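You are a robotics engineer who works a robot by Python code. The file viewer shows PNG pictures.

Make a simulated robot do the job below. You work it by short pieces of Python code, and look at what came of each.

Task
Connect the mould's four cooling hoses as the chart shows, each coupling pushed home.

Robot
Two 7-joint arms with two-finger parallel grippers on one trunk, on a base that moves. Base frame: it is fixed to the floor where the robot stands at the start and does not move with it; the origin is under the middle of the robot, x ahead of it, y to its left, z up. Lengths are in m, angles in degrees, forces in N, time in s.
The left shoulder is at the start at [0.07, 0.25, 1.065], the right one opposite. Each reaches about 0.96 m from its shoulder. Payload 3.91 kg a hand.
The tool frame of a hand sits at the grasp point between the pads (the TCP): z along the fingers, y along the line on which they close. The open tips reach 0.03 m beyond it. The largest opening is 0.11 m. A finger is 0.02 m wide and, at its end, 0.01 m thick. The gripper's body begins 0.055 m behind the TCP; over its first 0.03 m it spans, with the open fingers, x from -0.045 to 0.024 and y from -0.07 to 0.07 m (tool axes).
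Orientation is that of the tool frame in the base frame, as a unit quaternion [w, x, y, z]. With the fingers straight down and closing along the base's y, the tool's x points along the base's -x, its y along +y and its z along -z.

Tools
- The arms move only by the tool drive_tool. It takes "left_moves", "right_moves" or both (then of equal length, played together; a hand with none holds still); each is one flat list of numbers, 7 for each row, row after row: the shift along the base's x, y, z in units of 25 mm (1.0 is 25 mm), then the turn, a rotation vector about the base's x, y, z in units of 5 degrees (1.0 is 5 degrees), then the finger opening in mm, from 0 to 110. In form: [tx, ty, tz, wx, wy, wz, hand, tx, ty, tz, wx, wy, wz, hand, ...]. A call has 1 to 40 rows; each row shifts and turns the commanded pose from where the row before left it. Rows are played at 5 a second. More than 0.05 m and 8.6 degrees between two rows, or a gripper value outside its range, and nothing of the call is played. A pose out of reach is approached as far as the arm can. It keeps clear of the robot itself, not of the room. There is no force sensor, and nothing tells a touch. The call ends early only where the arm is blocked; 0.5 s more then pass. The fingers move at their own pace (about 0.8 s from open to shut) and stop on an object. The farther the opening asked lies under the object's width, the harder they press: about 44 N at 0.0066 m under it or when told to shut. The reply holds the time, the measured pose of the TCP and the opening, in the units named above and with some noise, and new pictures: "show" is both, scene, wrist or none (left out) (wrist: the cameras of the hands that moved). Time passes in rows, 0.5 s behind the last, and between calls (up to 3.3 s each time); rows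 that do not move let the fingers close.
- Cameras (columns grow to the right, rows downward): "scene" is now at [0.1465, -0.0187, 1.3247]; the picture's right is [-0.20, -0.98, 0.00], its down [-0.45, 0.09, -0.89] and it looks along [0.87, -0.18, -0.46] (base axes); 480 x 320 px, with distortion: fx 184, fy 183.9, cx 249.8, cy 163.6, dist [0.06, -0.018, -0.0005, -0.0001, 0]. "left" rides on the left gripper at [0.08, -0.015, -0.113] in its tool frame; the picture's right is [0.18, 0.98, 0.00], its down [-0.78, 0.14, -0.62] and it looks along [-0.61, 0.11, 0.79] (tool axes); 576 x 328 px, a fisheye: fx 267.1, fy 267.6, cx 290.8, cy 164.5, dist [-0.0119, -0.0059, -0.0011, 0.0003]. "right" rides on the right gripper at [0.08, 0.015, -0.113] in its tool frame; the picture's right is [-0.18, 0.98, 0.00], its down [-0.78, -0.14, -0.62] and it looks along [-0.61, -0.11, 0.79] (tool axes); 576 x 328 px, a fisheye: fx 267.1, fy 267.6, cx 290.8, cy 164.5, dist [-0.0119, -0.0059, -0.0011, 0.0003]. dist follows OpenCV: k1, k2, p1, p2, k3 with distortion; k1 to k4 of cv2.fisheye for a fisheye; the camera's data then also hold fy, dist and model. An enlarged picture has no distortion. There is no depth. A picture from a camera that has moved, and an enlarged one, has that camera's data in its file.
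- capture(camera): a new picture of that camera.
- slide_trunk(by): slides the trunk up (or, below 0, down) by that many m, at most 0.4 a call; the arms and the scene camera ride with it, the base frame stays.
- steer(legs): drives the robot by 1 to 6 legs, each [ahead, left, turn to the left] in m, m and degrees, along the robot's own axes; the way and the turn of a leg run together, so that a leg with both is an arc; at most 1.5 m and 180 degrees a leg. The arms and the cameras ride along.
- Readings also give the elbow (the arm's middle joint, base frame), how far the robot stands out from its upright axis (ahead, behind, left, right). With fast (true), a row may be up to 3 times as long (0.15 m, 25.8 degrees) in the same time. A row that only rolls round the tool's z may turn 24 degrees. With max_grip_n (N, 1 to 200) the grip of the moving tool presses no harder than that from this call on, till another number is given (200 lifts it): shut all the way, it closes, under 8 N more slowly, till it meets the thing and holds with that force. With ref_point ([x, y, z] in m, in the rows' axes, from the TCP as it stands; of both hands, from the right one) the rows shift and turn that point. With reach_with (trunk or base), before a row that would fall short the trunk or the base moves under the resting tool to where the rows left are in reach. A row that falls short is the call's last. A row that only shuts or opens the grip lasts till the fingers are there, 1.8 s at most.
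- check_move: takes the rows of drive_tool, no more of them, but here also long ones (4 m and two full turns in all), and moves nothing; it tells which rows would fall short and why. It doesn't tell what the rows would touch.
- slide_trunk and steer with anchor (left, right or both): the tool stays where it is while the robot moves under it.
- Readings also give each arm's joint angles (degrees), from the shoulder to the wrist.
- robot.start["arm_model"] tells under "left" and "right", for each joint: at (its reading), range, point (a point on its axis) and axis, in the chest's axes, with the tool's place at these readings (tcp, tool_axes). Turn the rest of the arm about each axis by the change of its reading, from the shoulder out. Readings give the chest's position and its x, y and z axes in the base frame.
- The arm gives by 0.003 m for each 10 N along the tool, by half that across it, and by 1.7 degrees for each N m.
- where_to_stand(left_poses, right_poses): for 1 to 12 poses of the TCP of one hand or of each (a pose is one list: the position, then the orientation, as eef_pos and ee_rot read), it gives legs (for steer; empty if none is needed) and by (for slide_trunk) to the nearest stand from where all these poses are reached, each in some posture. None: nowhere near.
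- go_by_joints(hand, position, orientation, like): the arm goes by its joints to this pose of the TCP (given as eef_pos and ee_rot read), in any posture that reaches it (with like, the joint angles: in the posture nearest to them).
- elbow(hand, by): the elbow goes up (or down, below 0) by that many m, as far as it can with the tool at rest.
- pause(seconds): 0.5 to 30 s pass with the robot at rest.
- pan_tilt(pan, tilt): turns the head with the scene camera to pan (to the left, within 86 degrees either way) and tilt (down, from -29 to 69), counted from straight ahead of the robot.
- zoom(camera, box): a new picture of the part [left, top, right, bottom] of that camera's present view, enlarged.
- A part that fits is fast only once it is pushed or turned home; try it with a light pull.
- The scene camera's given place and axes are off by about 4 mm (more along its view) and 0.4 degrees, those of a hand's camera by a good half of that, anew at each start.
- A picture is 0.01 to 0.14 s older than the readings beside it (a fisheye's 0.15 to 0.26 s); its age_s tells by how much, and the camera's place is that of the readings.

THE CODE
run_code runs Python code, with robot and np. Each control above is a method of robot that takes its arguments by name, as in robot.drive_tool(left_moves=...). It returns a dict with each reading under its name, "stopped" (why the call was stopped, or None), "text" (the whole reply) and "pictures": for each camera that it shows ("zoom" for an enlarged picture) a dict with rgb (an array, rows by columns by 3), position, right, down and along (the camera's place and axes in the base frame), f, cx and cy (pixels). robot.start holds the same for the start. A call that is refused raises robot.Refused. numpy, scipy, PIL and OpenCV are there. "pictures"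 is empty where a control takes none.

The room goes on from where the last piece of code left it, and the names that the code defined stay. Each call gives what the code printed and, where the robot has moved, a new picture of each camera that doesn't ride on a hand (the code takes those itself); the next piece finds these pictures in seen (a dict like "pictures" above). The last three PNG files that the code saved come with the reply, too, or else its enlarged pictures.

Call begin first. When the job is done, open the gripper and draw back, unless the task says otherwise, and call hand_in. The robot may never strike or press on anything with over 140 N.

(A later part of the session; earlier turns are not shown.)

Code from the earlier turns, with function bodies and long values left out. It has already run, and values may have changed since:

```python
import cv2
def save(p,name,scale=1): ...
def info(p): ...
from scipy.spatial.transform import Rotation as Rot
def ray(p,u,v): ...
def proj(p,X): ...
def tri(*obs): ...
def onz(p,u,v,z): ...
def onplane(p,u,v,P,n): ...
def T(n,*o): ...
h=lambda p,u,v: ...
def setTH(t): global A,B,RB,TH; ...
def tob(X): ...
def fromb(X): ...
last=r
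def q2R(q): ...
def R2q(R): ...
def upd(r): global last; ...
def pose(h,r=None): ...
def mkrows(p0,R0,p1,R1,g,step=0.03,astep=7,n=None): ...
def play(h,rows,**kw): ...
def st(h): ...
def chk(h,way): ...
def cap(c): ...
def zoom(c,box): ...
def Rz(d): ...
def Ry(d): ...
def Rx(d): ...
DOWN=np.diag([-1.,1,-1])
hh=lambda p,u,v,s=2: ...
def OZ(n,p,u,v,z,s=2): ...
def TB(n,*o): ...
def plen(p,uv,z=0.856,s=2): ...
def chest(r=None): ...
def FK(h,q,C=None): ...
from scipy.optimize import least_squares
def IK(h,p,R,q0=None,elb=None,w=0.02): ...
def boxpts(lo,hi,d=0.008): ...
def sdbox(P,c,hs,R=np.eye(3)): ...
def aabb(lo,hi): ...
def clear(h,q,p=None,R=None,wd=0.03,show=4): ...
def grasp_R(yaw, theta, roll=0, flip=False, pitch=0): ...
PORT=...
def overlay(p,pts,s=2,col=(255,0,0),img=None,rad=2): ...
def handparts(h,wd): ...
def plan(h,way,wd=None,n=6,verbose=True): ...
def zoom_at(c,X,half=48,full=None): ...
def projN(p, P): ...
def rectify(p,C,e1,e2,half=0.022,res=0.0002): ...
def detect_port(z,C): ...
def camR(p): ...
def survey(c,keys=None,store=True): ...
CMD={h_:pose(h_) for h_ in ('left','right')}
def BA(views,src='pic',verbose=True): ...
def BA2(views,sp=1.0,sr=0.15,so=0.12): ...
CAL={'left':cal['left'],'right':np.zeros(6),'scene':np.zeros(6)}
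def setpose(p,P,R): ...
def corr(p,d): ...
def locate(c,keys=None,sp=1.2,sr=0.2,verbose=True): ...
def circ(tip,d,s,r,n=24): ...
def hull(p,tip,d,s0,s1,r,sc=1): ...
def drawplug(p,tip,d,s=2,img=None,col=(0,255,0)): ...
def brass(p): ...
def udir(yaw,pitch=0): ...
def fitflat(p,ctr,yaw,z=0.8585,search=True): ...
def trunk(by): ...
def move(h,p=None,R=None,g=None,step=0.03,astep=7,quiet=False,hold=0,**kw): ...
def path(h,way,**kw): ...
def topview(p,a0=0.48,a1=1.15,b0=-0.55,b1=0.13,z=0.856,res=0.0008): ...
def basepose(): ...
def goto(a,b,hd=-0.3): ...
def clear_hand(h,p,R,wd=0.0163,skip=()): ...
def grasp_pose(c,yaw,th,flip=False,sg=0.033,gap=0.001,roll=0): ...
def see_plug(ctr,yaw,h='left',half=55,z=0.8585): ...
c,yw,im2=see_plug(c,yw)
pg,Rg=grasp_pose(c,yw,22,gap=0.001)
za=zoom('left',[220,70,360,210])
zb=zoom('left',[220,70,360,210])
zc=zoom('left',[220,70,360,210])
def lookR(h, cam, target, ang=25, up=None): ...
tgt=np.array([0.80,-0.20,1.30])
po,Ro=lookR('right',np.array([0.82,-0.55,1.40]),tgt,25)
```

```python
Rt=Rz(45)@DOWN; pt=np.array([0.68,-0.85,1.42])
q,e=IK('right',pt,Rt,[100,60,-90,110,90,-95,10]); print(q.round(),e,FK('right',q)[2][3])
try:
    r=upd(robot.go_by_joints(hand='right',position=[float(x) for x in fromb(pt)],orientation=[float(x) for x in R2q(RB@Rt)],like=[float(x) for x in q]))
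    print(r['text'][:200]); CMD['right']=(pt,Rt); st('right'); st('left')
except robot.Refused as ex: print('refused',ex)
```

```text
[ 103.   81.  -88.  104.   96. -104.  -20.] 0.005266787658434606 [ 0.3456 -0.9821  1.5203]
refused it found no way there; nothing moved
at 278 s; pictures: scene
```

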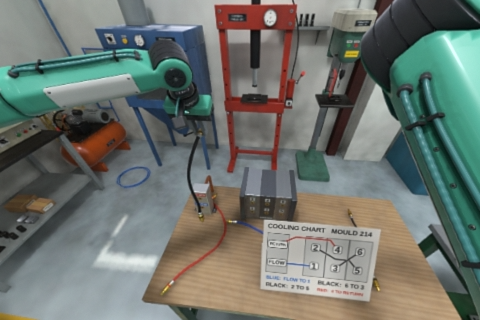

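```python
def gobj(h,pt,Rt,like):
    q,e=IK(h,np.array(pt),Rt,like); print('want',q.round(),round(e,2))
    try:
        r=upd(robot.go_by_joints(hand=h,position=[float(x) for x in fromb(pt)],orientation=[float(x) for x in R2q(RB@Rt)],like=[float(x) for x in q]))
        CMD[h]=(np.array(pt,float),Rt); st(h); return True
    except robot.Refused as ex: print('refused',ex); return False
Rt=Rz(30)@Ry(-60)@DOWN
ok=gobj('right',[0.85,-0.72,1.45],Rt,[90,50,-70,100,-60,50,100])
st('left')
```

```text
want [ 141.   68. -147.  106.  -68.   18.  172.] 1.31
refused it found no way there; nothing moved
left p [ 0.8008 -0.138   1.4688] x [-0.928 -0.002 -0.372] y [-0.003  1.     0.002] z [ 0.372  0.003 -0.928] w 0.0164 q [111.0, 44.0, -95.0, 107.0, 88.0, -85.0, 62.0] elb [0.533 0.175 1.605]
at 278 s; pictures: scene
```

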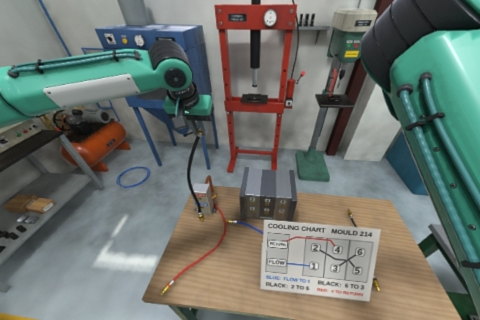

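```python
way=[([0.82,-0.98,1.45],Rz(-25)@Ry(-75)@DOWN)]
plan('right',way); chk('right',way)
path('right',way)
r=upd(robot.elbow(hand='right',by=-0.45)); print(r['text'].split('clock')[0]); st('right')
```

```text
plan [ 0.82 -0.98  1.45] err 0.0 q [121.0, -1.0, 122.0, 105.0, 156.0, 57.0, 59.0] min (270, 'fing', 'chart')
4 rows: every row is in reach
right p [ 0.8209 -0.9829  1.4516] x [-0.234  0.112 -0.966] y [0.427 0.904 0.002] z [ 0.874 -0.412 -0.26 ] w 0.1099 q [124.0, 0.0, 124.0, 106.0, 155.0, 56.0, 56.0] elb [ 0.598 -0.604  1.715]
Traceback (most recent call last):
  File "code48", line 5, in <module>
    r=upd(robot.elbow(hand='right',by=-0.45)); print(r['text'].split('clock')[0]); st('right')
          ~~~~~~~~~~~^^^^^^^^^^^^^^^^^^^^^^^
Refused: -0.45 is not a number from -0.4 to 0.4
at 282 s; pictures: scene
```

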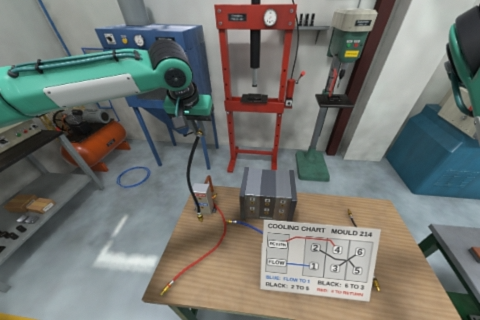

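```python
r=upd(robot.elbow(hand='right',by=-0.4)); print(r['text'].split('clock')[0]); st('right')
```

```text
right p [ 0.8194 -0.9825  1.4501] x [-0.234  0.112 -0.966] y [0.427 0.904 0.002] z [ 0.874 -0.412 -0.26 ] w 0.1099 q [91.0, -10.0, 90.0, 106.0, 163.0, 70.0, 95.0] elb [ 0.655 -0.536  1.508]
at 284 s; pictures: scene
```

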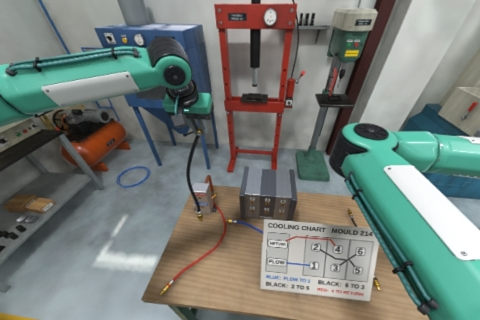

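```python
def goq(h,q):
    p,R,pts,_=FK(h,q); print('->',q,'tcp',p.round(2),'elb',pts[3].round(2),clear(h,q,wd=.11,show=1))
    try:
        upd(robot.go_by_joints(hand=h,position=[float(x) for x in fromb(p)],orientation=[float(x) for x in R2q(RB@R)],like=[float(x) for x in q])); CMD[h]=(p,R); st(h); return True
    except robot.Refused as ex: print('refused',ex); return False
Q=[[91,10,90,70,120,10,60],[91,15,90,60,20,-25,-60],[70,30,30,60,20,-35,-20],[75,45,-40,65,50,-50,10],[100,60,-85,90,90,-85,20]]
for q in Q:
    p,R,pts,_=FK('right',q); print(q,p.round(2),pts[3].round(2),clear('right',q,wd=.11,show=1))
```

```text
[91, 10, 90, 70, 120, 10, 60] [ 0.79 -1.22  1.48] [ 0.65 -0.67  1.5 ] [(324, 'fore', 'chart')]
[91, 15, 90, 60, 20, -25, -60] [ 0.88 -1.21  1.53] [ 0.64 -0.71  1.5 ] [(326, 'fore', 'chart')]
[70, 30, 30, 60, 20, -35, -20] [ 0.94 -1.12  1.65] [ 0.59 -0.8   1.4 ] [(245, 'fore', 'chart')]
[75, 45, -40, 65, 50, -50, 10] [ 1.06 -0.83  1.54] [ 0.55 -0.86  1.44] [(309, 'fore', 'chart')]
[100, 60, -85, 90, 90, -85, 20] [ 0.86 -0.74  1.45] [ 0.48 -0.92  1.54] [(315, 'fing', 'chart')]
at 284 s; pictures: none, as the robot has not moved
```

```python
for q in Q:
    if not goq('right',q): break
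st('left')
```

```text
-> [91, 10, 90, 70, 120, 10, 60] tcp [ 0.79 -1.22  1.48] elb [ 0.65 -0.67  1.5 ] [(324, 'fore', 'chart')]
right p [ 0.7933 -1.2155  1.4759] x [-0.962 -0.271 -0.023] y [-0.018  0.146 -0.989] z [ 0.271 -0.951 -0.146] w 0.1099 q [88.0, 10.0, 87.0, 71.0, 122.0, 13.0, 63.0] elb [ 0.65  -0.673  1.49 ]
-> [91, 15, 90, 60, 20, -25, -60] tcp [ 0.88 -1.21  1.54] elb [ 0.64 -0.71  1.51] [(332, 'fore', 'chart')]
right p [ 0.8819 -1.2051  1.5402] x [ 0.647  0.402 -0.648] y [0.434 0.504 0.746] z [ 0.627 -0.764  0.152] w 0.1099 q [100.0, 15.0, 101.0, 62.0, 20.0, -29.0, -75.0] elb [ 0.639 -0.714  1.558]
-> [70, 30, 30, 60, 20, -35, -20] tcp [ 0.94 -1.12  1.66] elb [ 0.59 -0.8   1.4 ] [(246, 'fore', 'chart')]
right p [ 0.9422 -1.1195  1.654 ] x [ 0.279  0.116 -0.953] y [0.431 0.872 0.233] z [ 0.858 -0.476  0.193] w 0.1099 q [107.0, 11.0, 96.0, 61.0, -3.0, -43.0, -89.0] elb [ 0.631 -0.686  1.616]
-> [75, 45, -40, 65, 50, -50, 10] tcp [ 1.06 -0.84  1.55] elb [ 0.55 -0.86  1.44] [(313, 'fore', 'chart')]
right p [ 1.0559 -0.8363  1.544 ] x [-0.343  0.005 -0.939] y [0.007 1.    0.003] z [ 0.939 -0.005 -0.343] w 0.1099 q [77.0, 48.0, -46.0, 67.0, 53.0, -48.0, 13.0] elb [ 0.538 -0.875  1.458]
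-> [100, 60, -85, 90, 90, -85, 20] tcp [ 0.86 -0.74  1.45] elb [ 0.48 -0.93  1.54] [(324, 'fing', 'chart')]
right p [ 0.8573 -0.7391  1.4557] x [-0.926 -0.176 -0.333] y [-0.197  0.98   0.028] z [ 0.322  0.092 -0.942] w 0.1099 q [97.0, 60.0, -80.0, 91.0, 88.0, -87.0, 20.0] elb [ 0.476 -0.93   1.536]
left p [ 0.8009 -0.1394  1.4701] x [-0.927 -0.004 -0.374] y [-0.005  1.     0.002] z [ 0.374  0.003 -0.927] w 0.0164 q [111.0, 44.0, -95.0, 107.0, 88.0, -85.0, 62.0] elb [0.532 0.177 1.611]
at 298 s; pictures: scene
```

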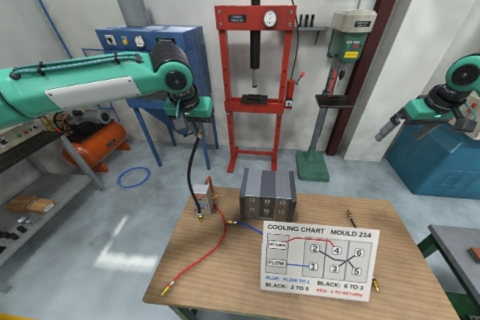

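```python
path('left',[([0.78,-0.17,1.28],grasp_R(0,22))],step=0.015)
Pl,Rl=CMD['left']; tgt=Pl+Rl[:,2]*0.026
po,Ro=lookR('right',np.array([0.80,-0.50,1.34]),tgt,30); print(po,Ro)
way=[([0.82,-0.62,1.38],Rz(60)@Ry(-30)@DOWN),(po,Ro)]
plan('right',way); chk('right',way)
```

```text
left p [ 0.7783 -0.1715  1.2808] x [-0.927  0.004 -0.374] y [0.003 1.    0.003] z [ 0.374  0.002 -0.927] w 0.0164 q [96.0, 42.0, -105.0, 114.0, 68.0, -72.0, 76.0] elb [0.563 0.166 1.535]
[ 0.8107 -0.3629  1.3184] [[ 0.0217 -0.9995 -0.0222]
 [-0.698  -0.0311  0.7154]
 [-0.7158  0.     -0.6983]]
 plan [ 0.82 -0.62  1.38] err 0.0 q [85.0, 60.0, -78.0, 100.0, 99.0, -70.0, -20.0] min (232, 'fing', 'chart')
 plan [ 0.811 -0.363  1.318] err 0.0 q [75.0, 34.0, -76.0, 92.0, 106.0, -59.0, -42.0] min (172, 'fing', 'chart')
5 rows: every row is in reach
at 303 s; pictures: scene
```

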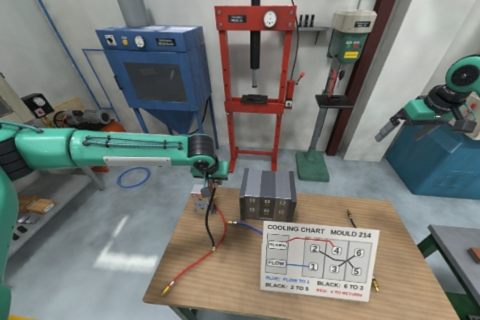

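```python
path('right',way,hold=2)
upd(robot.pause(seconds=1))
def plug_nom(h='left',th=22,sg=0.033,dz=0.026,flip=False):
    P,R=CMD[h]; t=np.radians(th); d=R@np.array([np.cos(t)*(1 if flip else -1),0,np.sin(t)])
    return P+R[:,2]*dz+d*sg,d
tip,d=plug_nom()
zl=corr(zoom_at('left',tip-d*0.025,half=55),CAL['left']); zr=corr(zoom_at('right',tip-d*0.025,half=45),CAL['right'])
save(np.hstack([drawplug(zl,tip,d,s=1),drawplug(zr,tip,d,s=1)]),'a.png',1.4); save(cap('right'),'b.png',1.5)
```

```text
right p [ 0.8206 -0.6212  1.3826] x [-0.436 -0.747 -0.501] y [-0.865  0.502  0.004] z [ 0.249  0.435 -0.865] w 0.1099 q [85.0, 60.0, -77.0, 101.0, 99.0, -70.0, -20.0] elb [ 0.477 -0.926  1.495]
right p [ 0.8115 -0.3639  1.3204] x [ 0.026 -0.696 -0.717] y [-0.999 -0.037 -0.001] z [-0.026  0.717 -0.697] w 0.1099 q [75.0, 34.0, -76.0, 93.0, 106.0, -59.0, -42.0] elb [ 0.592 -0.802  1.422]
at 309 s; pictures: scene, a.png, b.png
```

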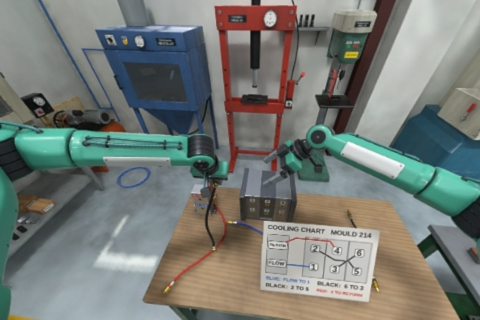

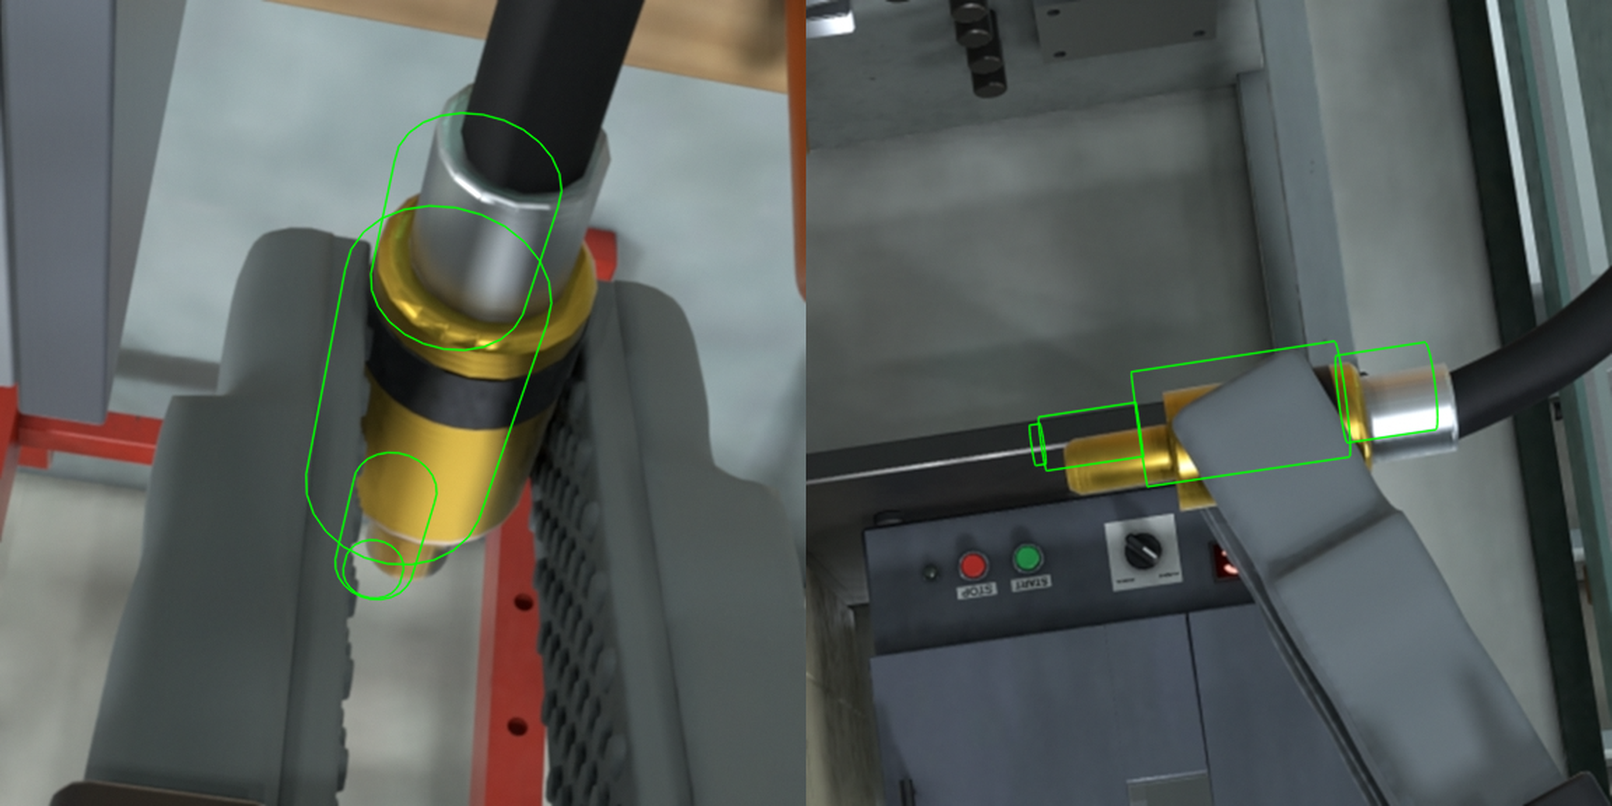

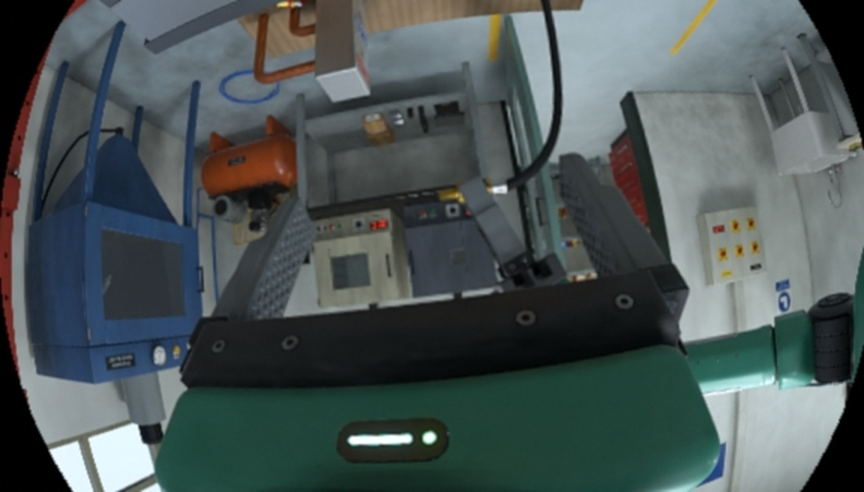

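```python
G=dict(th=22,sg=0.031,dz=0.026,flip=False)
def tipPose(tip,yaw=0,roll=0,pitch=0):
    R=grasp_R(yaw,G['th'],roll,G['flip'],pitch); d=udir(yaw,pitch)
    return np.asarray(tip,float)-d*G['sg']-R[:,2]*G['dz'],R
def ctrPose(c,yaw=0,roll=0,pitch=0): return tipPose(np.asarray(c)+udir(yaw,pitch)*G['sg'],yaw,roll,pitch)
YP=-0.35
po,Ro=lookR('right',np.array([0.78,-0.57,1.30]),[0.9,-0.40,0.94],20); print(po,Ro[:,2])
plan('right',[([0.82,-0.55,1.33],Ro),(po,Ro)]); chk('right',[([0.82,-0.55,1.33],Ro),(po,Ro)])
wayL=[ctrPose([0.765,-0.24,1.17],-40,5),ctrPose([0.79,-0.27,1.08],-40,20),ctrPose([0.815,-0.33,1.0],-25,40),ctrPose([0.84,-0.39,0.95],-10,52),tipPose(PORT[5]-[0.010,0,0],YP,55),tipPose(PORT[5]+[0.016,0,0],YP,55)]
plan('left',wayL,wd=0.0164); chk('left',wayL)
```

```text
[ 0.849  -0.4982  1.2027] [ 0.1004  0.1423 -0.9847]
 plan [ 0.82 -0.55  1.33] err 0.0 q [90.0, 45.0, -88.0, 97.0, 90.0, -82.0, -2.0] min (175, 'fing', 'chart')
 plan [ 0.849 -0.498  1.203] err 0.0 q [80.0, 36.0, -93.0, 88.0, 83.0, -71.0, -2.0] min (74, 'fing', 'chart')
5 rows: every row is in reach
 plan [ 0.759 -0.232  1.194] err 0.0 q [87.0, 39.0, -108.0, 108.0, 73.0, -51.0, 35.0] min (105, 'fing', 'chart')
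 plan [ 0.788 -0.257  1.103] err 0.0 q [75.0, 34.0, -104.0, 90.0, 91.0, -41.0, 15.0] min (74, 'fing', 'chart')
 plan [ 0.813 -0.312  1.018] err 0.0 q [58.0, 25.0, -92.0, 71.0, 109.0, -34.0, 4.0] min (33, 'body', 'plateL')
 plan [ 0.834 -0.37   0.965] err 0.0 q [47.0, 15.0, -81.0, 56.0, 118.0, -26.0, -2.0] min (30, 'cam', 'chart')
 plan [ 0.856 -0.418  0.929] err 0.0 q [42.0, 4.0, -74.0, 41.0, 121.0, -21.0, -10.0] min (14, 'cam', 'chart')
 plan [ 0.882 -0.418  0.929] err 0.0 q [44.0, -1.0, -68.0, 30.0, 124.0, -27.0, -17.0] min (6, 'body', 'mould')
8 rows: every row is in reach
at 309 s; pictures: scene
```

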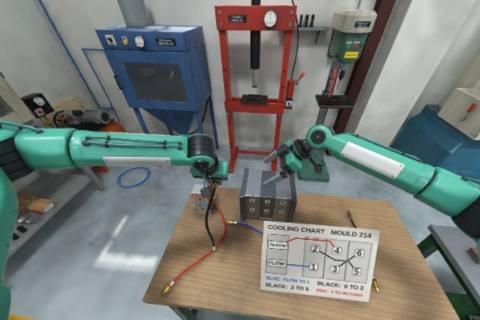

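```python
path('right',[([0.82,-0.55,1.36],Ro)])
trunk(-0.09)
path('right',[(po,Ro)],hold=2)
dR,v,im=locate('right',keys=[1,2,3,4,5,6],sp=2.5,sr=0.3)
plan('left',wayL,wd=0.0164)
path('left',wayL[:1],step=0.008,astep=3); upd(robot.pause(seconds=2))
path('left',wayL[1:2],step=0.008,astep=3)
save(im,'a.png'); save(cap('right'),'b.png',2)
upd(robot.pan_tilt(pan=5,tilt=48))
save(zoom('scene',[150,110,330,230]),'c.png',2)
```

```text
right p [ 0.82   -0.5507  1.3618] x [-0.57  -0.803 -0.172] y [-0.816  0.578  0.004] z [ 0.096  0.142 -0.985] w 0.1099 q [94.0, 46.0, -89.0, 98.0, 94.0, -84.0, -2.0] elb [ 0.555 -0.862  1.525]
trunk -0.0935 [-0.851, 0.089]
right p [ 0.8495 -0.4995  1.2059] x [-0.569 -0.804 -0.175] y [-0.817  0.577  0.004] z [ 0.098  0.145 -0.985] w 0.1099 q [88.0, 38.0, -90.0, 91.0, 89.0, -78.0, -1.0] elb [ 0.59  -0.817  1.405]
locate right [5, 6] [ 2.64 -0.41 -0.63  0.15  0.08 -0.08] res 0.05
 plan [ 0.759 -0.232  1.194] err 0.0 q [94.0, 41.0, -101.0, 111.0, 82.0, -59.0, 33.0] min (105, 'fing', 'chart')
 plan [ 0.788 -0.257  1.103] err 0.0 q [81.0, 37.0, -99.0, 97.0, 93.0, -49.0, 19.0] min (74, 'fing', 'chart')
 plan [ 0.813 -0.312  1.018] err 0.0 q [66.0, 30.0, -93.0, 82.0, 104.0, -37.0, 17.0] min (33, 'body', 'plateL')
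 plan [ 0.834 -0.37   0.965] err 0.0 q [57.0, 23.0, -89.0, 73.0, 107.0, -23.0, 21.0] min (30, 'cam', 'chart')
 plan [ 0.856 -0.418  0.929] err 0.0 q [55.0, 14.0, -91.0, 63.0, 105.0, -12.0, 28.0] min (14, 'cam', 'chart')
 plan [ 0.882 -0.418  0.929] err 0.0 q [53.0, 11.0, -84.0, 56.0, 109.0, -18.0, 19.0] min (6, 'body', 'mould')
left p [ 0.758  -0.231   1.1943] x [-0.732  0.567 -0.378] y [ 0.639  0.763 -0.091] z [ 0.237 -0.308 -0.921] w 0.0164 q [94.0, 42.0, -101.0, 113.0, 81.0, -59.0, 34.0] elb [0.565 0.164 1.432]
left p [ 0.7874 -0.2576  1.1043] x [-0.791  0.499 -0.353] y [ 0.606  0.717 -0.345] z [ 0.081 -0.487 -0.87 ] w 0.0164 q [80.0, 37.0, -99.0, 97.0, 92.0, -48.0, 19.0] elb [0.577 0.139 1.364]
at 326 s; pictures: scene, a.png, b.png, c.png
```

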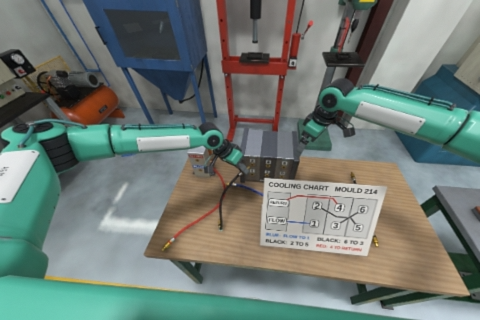

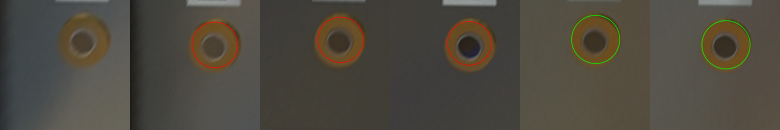

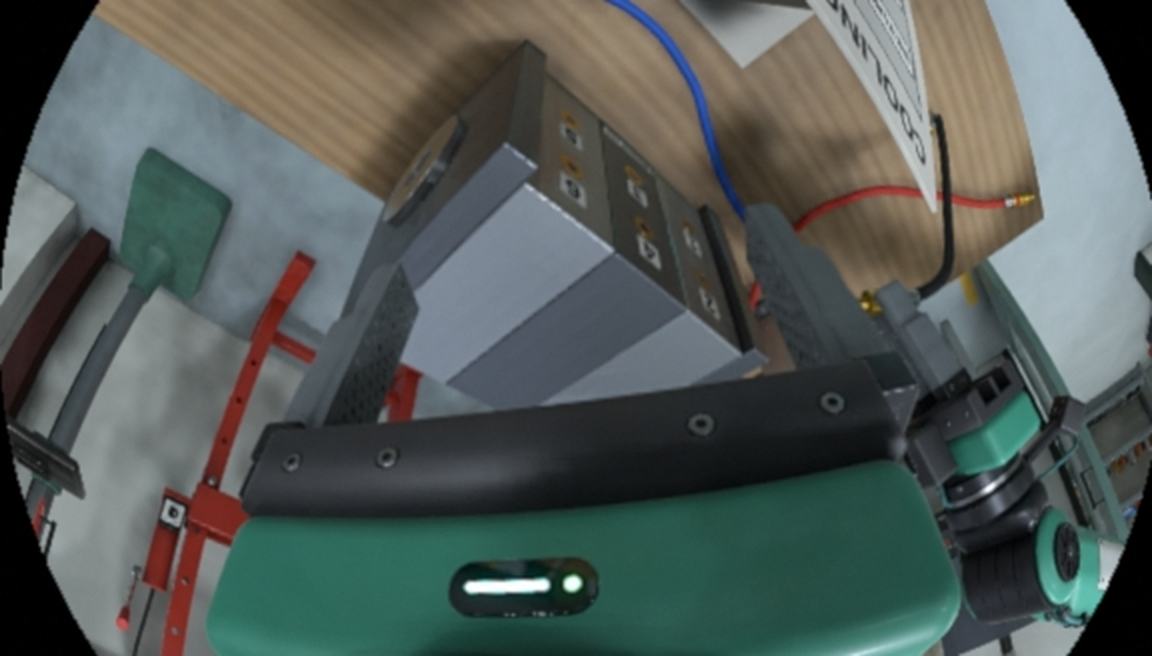

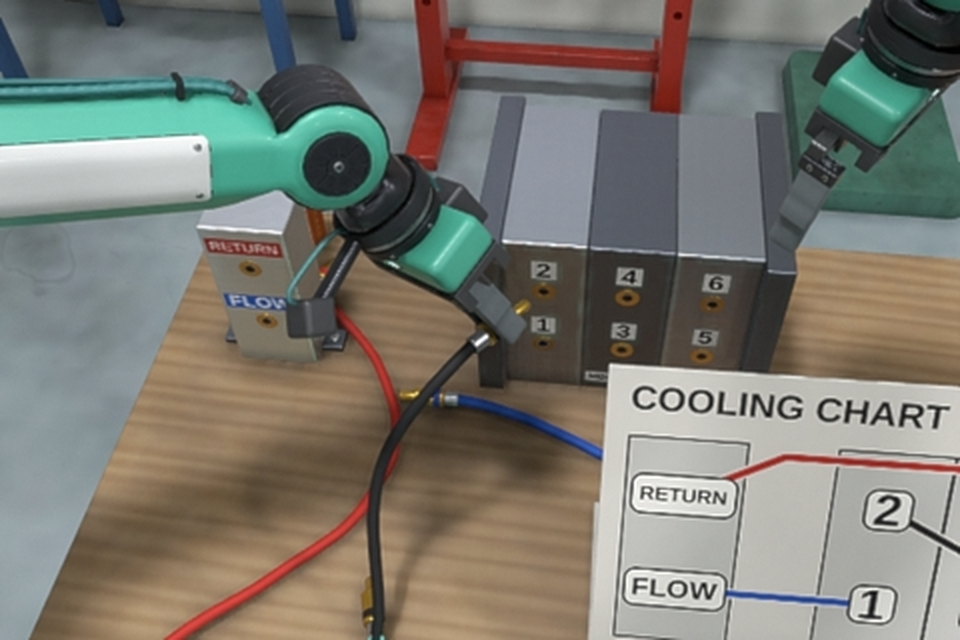

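```python
za=zoom('scene',[170,180,290,260])
path('left',[ctrPose([0.80,-0.275,1.125],-40,20),ctrPose([0.835,-0.32,1.10],-35,25)],step=0.008,astep=3)
print(clear('left',last['left_joint angles'],*pose('left'),wd=.0164))
zb=zoom('scene',[170,180,290,260])
save(np.hstack([za['rgb'],zb['rgb']]),'a.png',1.5)
```

```text
left p [ 0.7975 -0.2644  1.1487] x [-0.791  0.499 -0.353] y [ 0.606  0.717 -0.345] z [ 0.081 -0.487 -0.87 ] w 0.0164 q [84.0, 37.0, -96.0, 98.0, 95.0, -53.0, 20.0] elb [0.581 0.139 1.38 ]
left p [ 0.8304 -0.3057  1.1234] x [-0.848  0.405 -0.342] y [ 0.523  0.739 -0.424] z [ 0.081 -0.539 -0.839] w 0.0164 q [81.0, 30.0, -95.0, 88.0, 98.0, -50.0, 21.0] elb [0.601 0.097 1.358]
[(65, 'fing', 'mould'), (69, 'fing', 'chart'), (77, 'fing', 'plateL'), (84, 'body', 'plateL')]
at 330 s; pictures: scene, a.png
```

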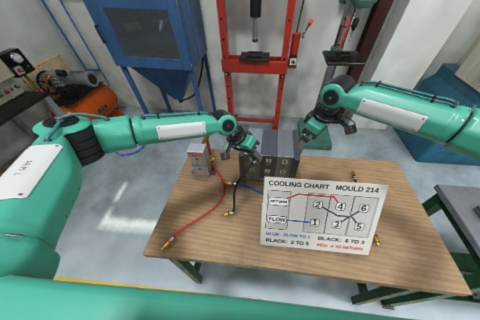

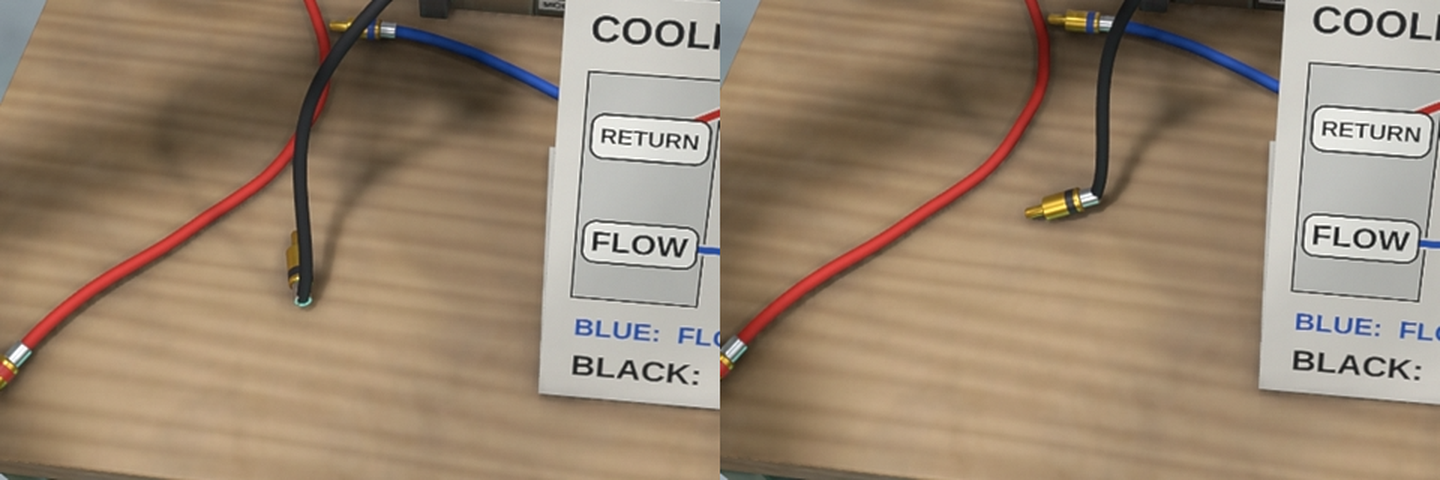

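```python
def now(h='left'): print('  clear',clear(h,last[h+'_joint angles'],*pose(h),wd=last[h+'_gripper_width']))
path('left',[ctrPose([0.83,-0.345,1.02],-20,42)],step=0.008,astep=3); now()
path('left',[ctrPose([0.845,-0.39,0.96],-8,53)],step=0.008,astep=3); now()
save(zoom('scene',[150,110,330,230]),'c.png',2); save(cap('right'),'b.png',2)
```

```text
left p [ 0.8267 -0.3259  1.0415] x [-0.956  0.085 -0.282] y [ 0.26   0.695 -0.67 ] z [ 0.139 -0.714 -0.687] w 0.0164 q [67.0, 30.0, -92.0, 84.0, 101.0, -34.0, 26.0] elb [0.579 0.096 1.277]
  clear [(31, 'body', 'plateL'), (36, 'body', 'chart'), (40, 'body', 'mould'), (60, 'fing', 'plateL')]
left p [ 0.8377 -0.3697  0.9764] x [-0.959 -0.17  -0.228] y [ 0.084  0.596 -0.798] z [ 0.271 -0.785 -0.557] w 0.0164 q [57.0, 24.0, -88.0, 75.0, 103.0, -21.0, 27.0] elb [0.567 0.056 1.211]
  clear [(25, 'cam', 'chart'), (39, 'body', 'plateL'), (40, 'body', 'mould'), (46, 'body', 'chart')]
at 335 s; pictures: scene, c.png, b.png
```

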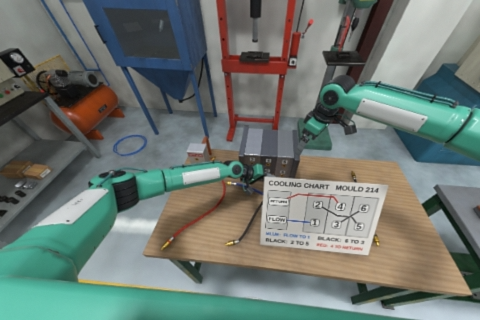

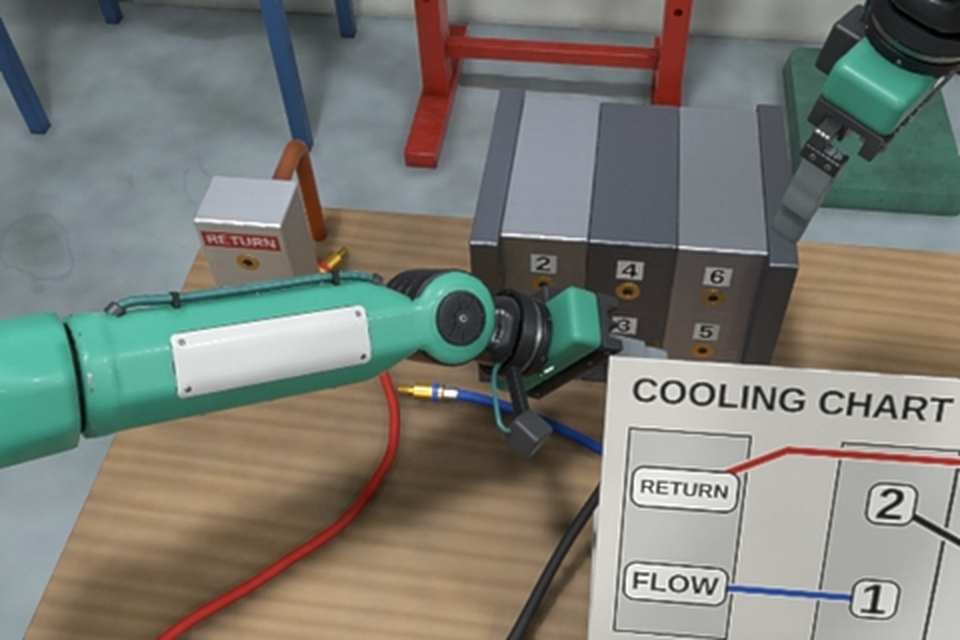

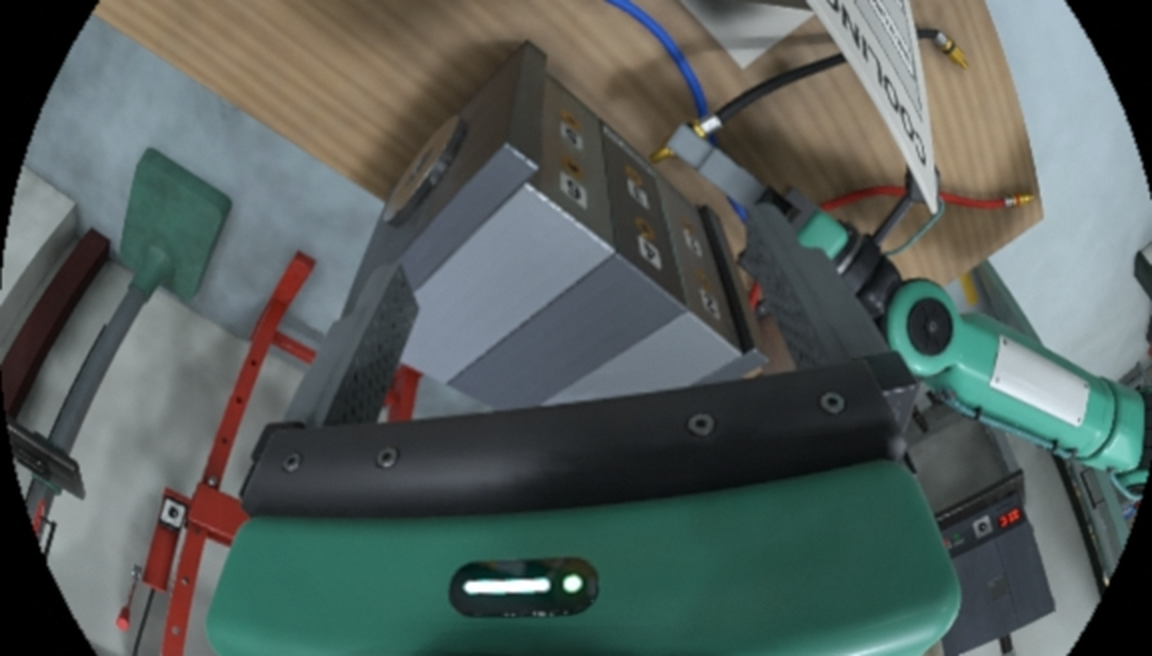

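```python
TIP=PORT[5]-[0.010,0,0]; ORI=dict(yaw=YP,roll=55,pitch=0)
path('left',[tipPose(TIP+[0,0.015,0.012],**ORI),tipPose(TIP,**ORI)],step=0.006,astep=2,hold=2); now()
def detect_port(z,C):
    img,P=rectify(z,C,[0,-1,0],[0,0,-1],half=0.026)
    f=cv2.GaussianBlur(img.astype(np.float32),(0,0),1.0)
    sc=((f[...,0]+f[...,1])/2-f[...,2])/(f.sum(2)/3+10)
    bg=np.median(sc); hi=np.percentile(sc,95)
    if hi-bg<0.15: return None,img
    m=((sc>(bg+hi)/2)&(f[...,0]>f[...,1]*0.95)&(f[...,1]>0.45*f[...,0])).astype(np.uint8)
    m=cv2.morphologyEx(m,cv2.MORPH_CLOSE,np.ones((7,7),np.uint8))
    cs,_=cv2.findContours(m,cv2.RETR_EXTERNAL,cv2.CHAIN_APPROX_NONE)
    if not cs: return None,img
    c=max(cs,key=cv2.contourArea)[:,0,:].astype(float)
    if len(c)<150: return None,img
    s=least_squares(lambda x:np.linalg.norm(c-x[:2],axis=1)-x[2],[*c.mean(0),52],loss='cauchy',f_scale=1.5)
    inl=(np.abs(s.fun)<3).sum()/(2*np.pi*s.x[2]*0.9)
    ok=inl>0.7 and 47<s.x[2]<58
    img=img.copy(); cv2.circle(img,(int(s.x[0]*16),int(s.x[1]*16)),int(s.x[2]*16),(0,255,0) if ok else (255,0,0),1,cv2.LINE_AA,4)
    if not ok: return None,img
    return (P[0,0]+s.x[0]*0.0002*np.array([0,-1,0])+s.x[1]*0.0002*np.array([0,0,-1]),s.x[2]*0.2),img
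CAL['right']=dR.copy()
def drawport(p,k,img,s,col=(0,255,255)):
    for r_ in (0.0105,0.0048):
        uv=(projN(p,circ(PORT[k],np.array([1.,0,0]),0,r_,40))+.5)*s-.5
        cv2.polylines(img,[(uv*16).round().astype(np.int32)],True,col,1,cv2.LINE_AA,4)
    return img
def crop(p,X,half,s):
    u=projN(p,np.asarray(X)); q=dict(p); x0=int(round(u[0]-half)); y0=int(round(u[1]-half))
    M=np.array([[s,0,-(x0-.5)*s-.5],[0,s,-(y0-.5)*s-.5]]); q['rgb']=cv2.warpAffine(p['rgb'],M,(int(2*half*s),int(2*half*s)),flags=cv2.INTER_CUBIC)
    q['f']=p['f']*s; q['cx']=p['cx']*s+M[0,2]; q['cy']=p['cy']*s+M[1,2]; return q
def gain(p,g):
    q=dict(p); q['rgb']=(255*(p['rgb']/255.)**g).astype(np.uint8); return q
dL,v,imL=locate('left',keys=[1,2,3,4,5,6],sp=2); dRr,v,imR=locate('right',keys=[1,2,3,4,5,6],sp=2)
save(np.vstack([imL,imR]),'a.png')
d=udir(YP)
zl=corr(zoom_at('left',TIP-d*0.012,half=50),dL); zr=crop(corr(zoom_at('right',TIP-d*0.015,half=40),dRr),TIP-d*0.018,160,1.8)
zl=gain(zl,.7);zr=gain(zr,.7)
save(np.hstack([drawport(zl,5,drawplug(zl,TIP,d,s=1),1),drawport(zr,5,drawplug(zr,TIP,d,s=1),1)]),'b.png',1.4)
```

```text
left p [ 0.856  -0.4036  0.9427] x [-0.928 -0.3   -0.221] y [ 0.009  0.576 -0.817] z [ 0.372 -0.761 -0.532] w 0.0164 q [56.0, 17.0, -93.0, 67.0, 100.0, -11.0, 34.0] elb [0.578 0.012 1.2  ]
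left p [ 0.8559 -0.4184  0.9319] x [-0.928 -0.3   -0.221] y [ 0.009  0.576 -0.817] z [ 0.372 -0.761 -0.532] w 0.0164 q [55.0, 14.0, -92.0, 64.0, 101.0, -12.0, 32.0] elb [ 0.576 -0.006  1.191]
  clear [(18, 'cam', 'chart'), (31, 'fing', 'plateR'), (31, 'fing', 'mould'), (31, 'body', 'mould')]
locate left [] [0. 0. 0. 0. 0. 0.] res None
locate right [1, 2, 3, 4, 5, 6] [ 0.41  0.66 -1.57 -0.04 -0.14  0.12] res 0.05
at 340 s; pictures: scene, a.png, b.png
```

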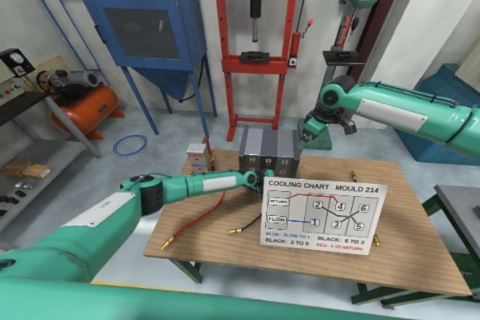

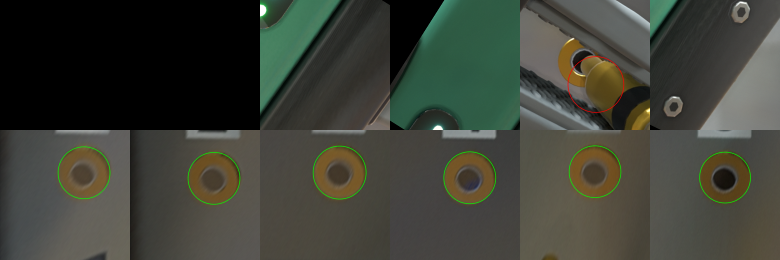

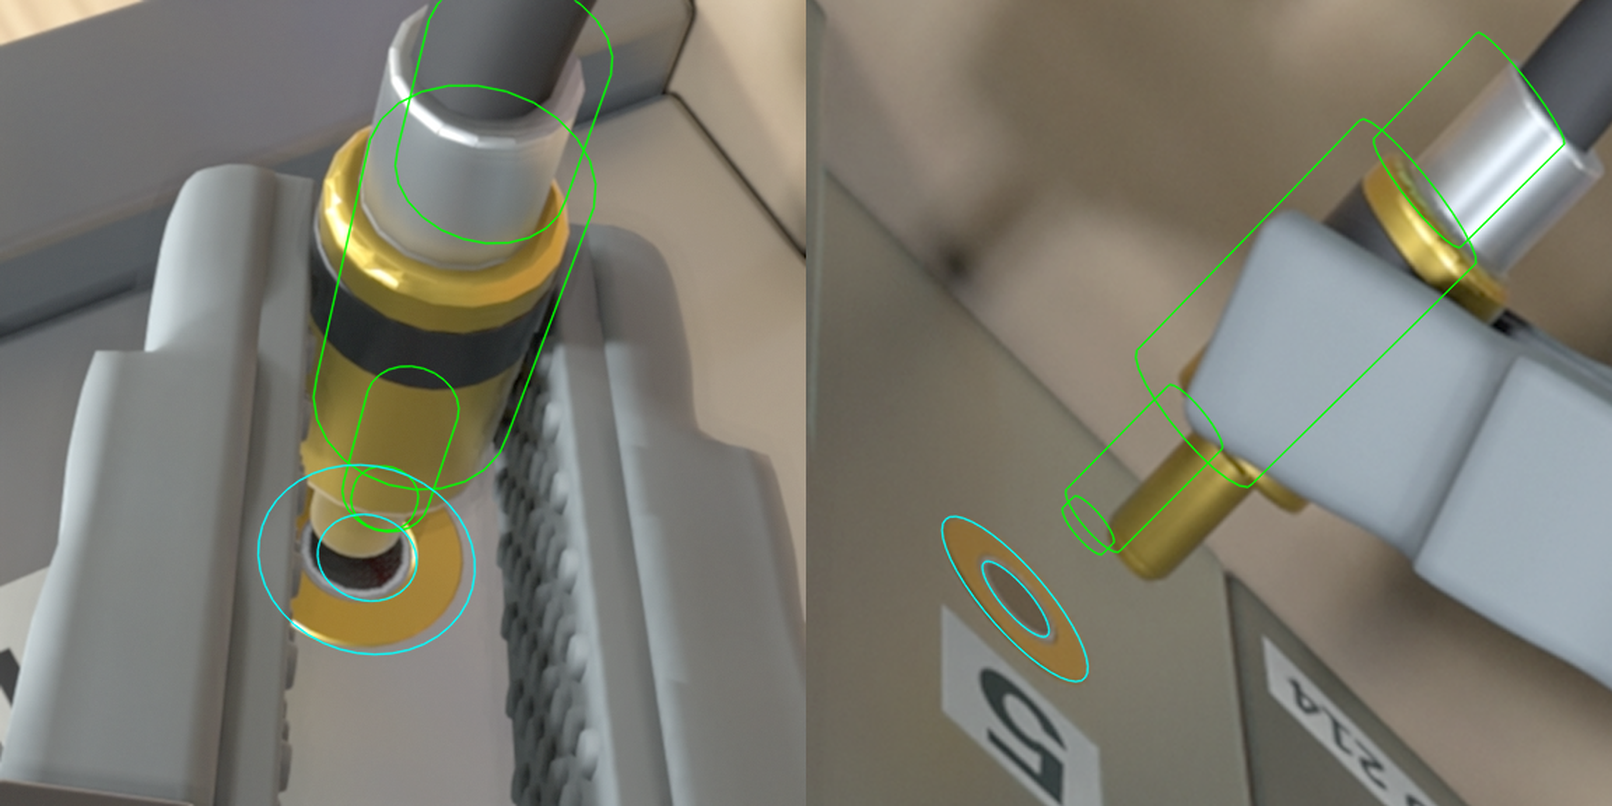

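```python
def shiftcam(p,k,uv):
    # translate camera so that port k projects at uv
    o,d=ray(p,*uv); X=fromb(PORT[k]); e=(X-o)-d*((X-o)@d); q=dict(p); q['position']=np.array(p['position'])+e; print('cam shift mm',(tob(e)*1000).round(1)); return q
def px(u,v,s=1.4,off=0): return ((u+.5)/s-.5-off,(v+.5)/s-.5)
def measure(k,zl,zr,portL,tipL,ferL,tipR,ferR,s=1.4):
    W=zl['rgb'].shape[1]
    if portL is not None: zl=shiftcam(zl,k,px(*portL,s))
    t,e1=tri((zl,*px(*tipL,s)),(zr,*px(*tipR,s,W))); f,e2=tri((zl,*px(*ferL,s)),(zr,*px(*ferR,s,W)))
    t,f=tob(t),tob(f); d=(t-f)/np.linalg.norm(t-f)
    print('tip-port mm',((t-PORT[k])*1000).round(1),e1,e2,'len',round(np.linalg.norm(t-f)*1000,1),'yaw',round(np.degrees(np.arctan2(d[1],d[0])),1),'pitch',round(np.degrees(np.arcsin(d[2])),1))
    save(np.hstack([drawport(zl,k,drawplug(zl,t,d,s=1),1),drawport(zr,k,drawplug(zr,t,d,s=1),1)]),'b.png',s)
    return t,d
t,d=measure(5,zl,zr,(356,552),(353,523),(487,75),(1132,558),(1560,120))
```

```text
cam shift mm [ 0.1  0.9 -0.7]
tip-port mm [-13.2   3.6   4.7] [0.5, 0.5] [0.1, 0.1] len 57.3 yaw -0.2 pitch 0.8
at 340 s; pictures: b.png
```

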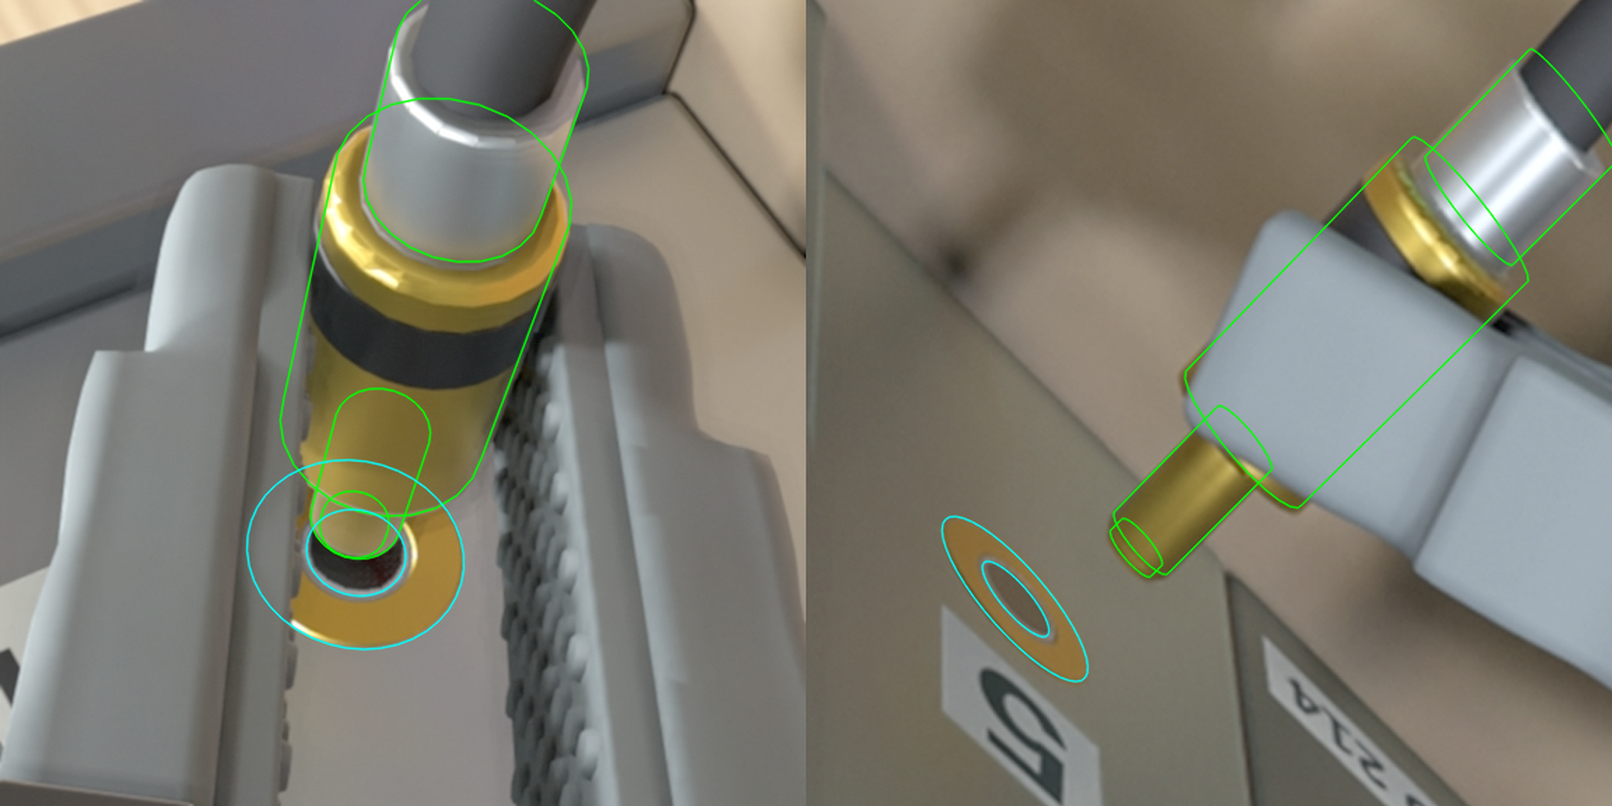

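```python
def nudge(h,dmm,step=0.003,hold=2,**kw):
    p,R=CMD[h]; return move(h,p+np.array(dmm)/1000.,R,step=step,hold=hold,**kw)
def look(k,gap,keys=(1,2,3,4,5,6),draw=True,hl=50):
    global zl,zr,dRr
    dRr,v,imR=locate('right',keys=list(keys),sp=2)
    d=udir(YP); T=PORT[k]-d*gap/1000
    zl=corr(zoom_at('left',T-d*0.014,half=hl),CAL['left']); zr=corr(zoom_at('right',T-d*0.015,half=40),dRr)
    dist=np.linalg.norm(tob(zr['position'])-T); hf=0.040*zr['f']/dist
    zr=crop(zr,T-d*0.020,hf,288.01/hf)
    zl=gain(zl,.7);zr=gain(zr,.7)
    if draw: im=np.hstack([drawport(zl,k,drawplug(zl,T,d,s=1),1),drawport(zr,k,drawplug(zr,T,d,s=1),1)])
    else: im=np.hstack([zl['rgb'],zr['rgb']])
    save(im,'b.png',1.4)
nudge('left',[10,-3.6,-4.7]); now()
look(5,3)
```

```text
left p [ 0.8659 -0.4206  0.9276] x [-0.928 -0.3   -0.221] y [ 0.009  0.576 -0.817] z [ 0.372 -0.761 -0.532] w 0.0164 q [53.0, 13.0, -88.0, 61.0, 103.0, -14.0, 26.0] elb [ 0.569 -0.018  1.178]
  clear [(21, 'fing', 'mould'), (22, 'body', 'mould'), (24, 'fing', 'plateR'), (29, 'cam', 'chart')]
locate right [1, 2, 3, 4, 5, 6] [ 0.32  0.66 -1.56 -0.04 -0.12  0.13] res 0.06
at 341 s; pictures: scene, b.png
```

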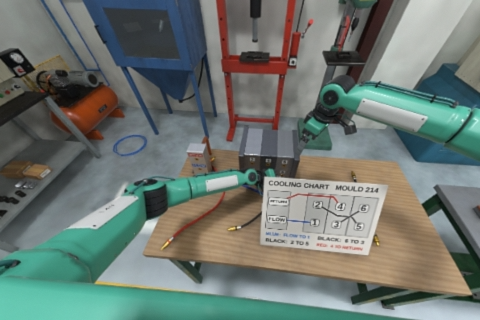

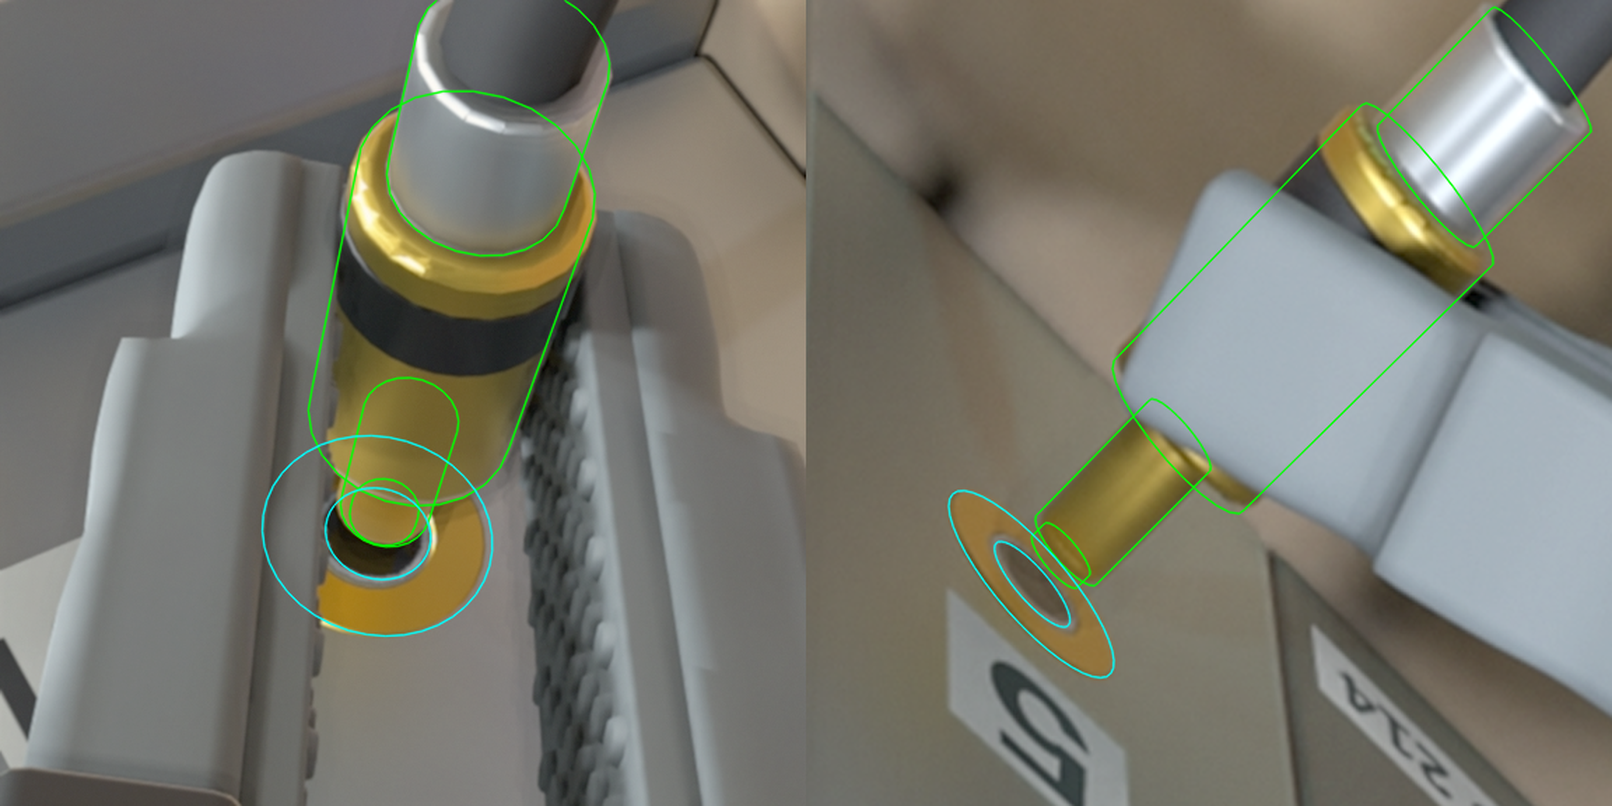

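```python
nudge('left',[11,0.2,0],step=0.002); now()
look(5,-8)
```

```text
left p [ 0.873  -0.4214  0.9271] x [-0.93  -0.297 -0.218] y [ 0.009  0.575 -0.818] z [ 0.368 -0.763 -0.532] w 0.0164 q [52.0, 12.0, -84.0, 58.0, 105.0, -17.0, 22.0] elb [ 0.566 -0.027  1.171]
  clear [(14, 'body', 'mould'), (14, 'fing', 'mould'), (21, 'fing', 'plateR'), (34, 'wrist', 'plateL')]
locate right [2, 3, 4, 5, 6] [ 1.03  0.   -1.01 -0.06 -0.11  0.22] res 0.1
at 343 s; pictures: scene, b.png
```

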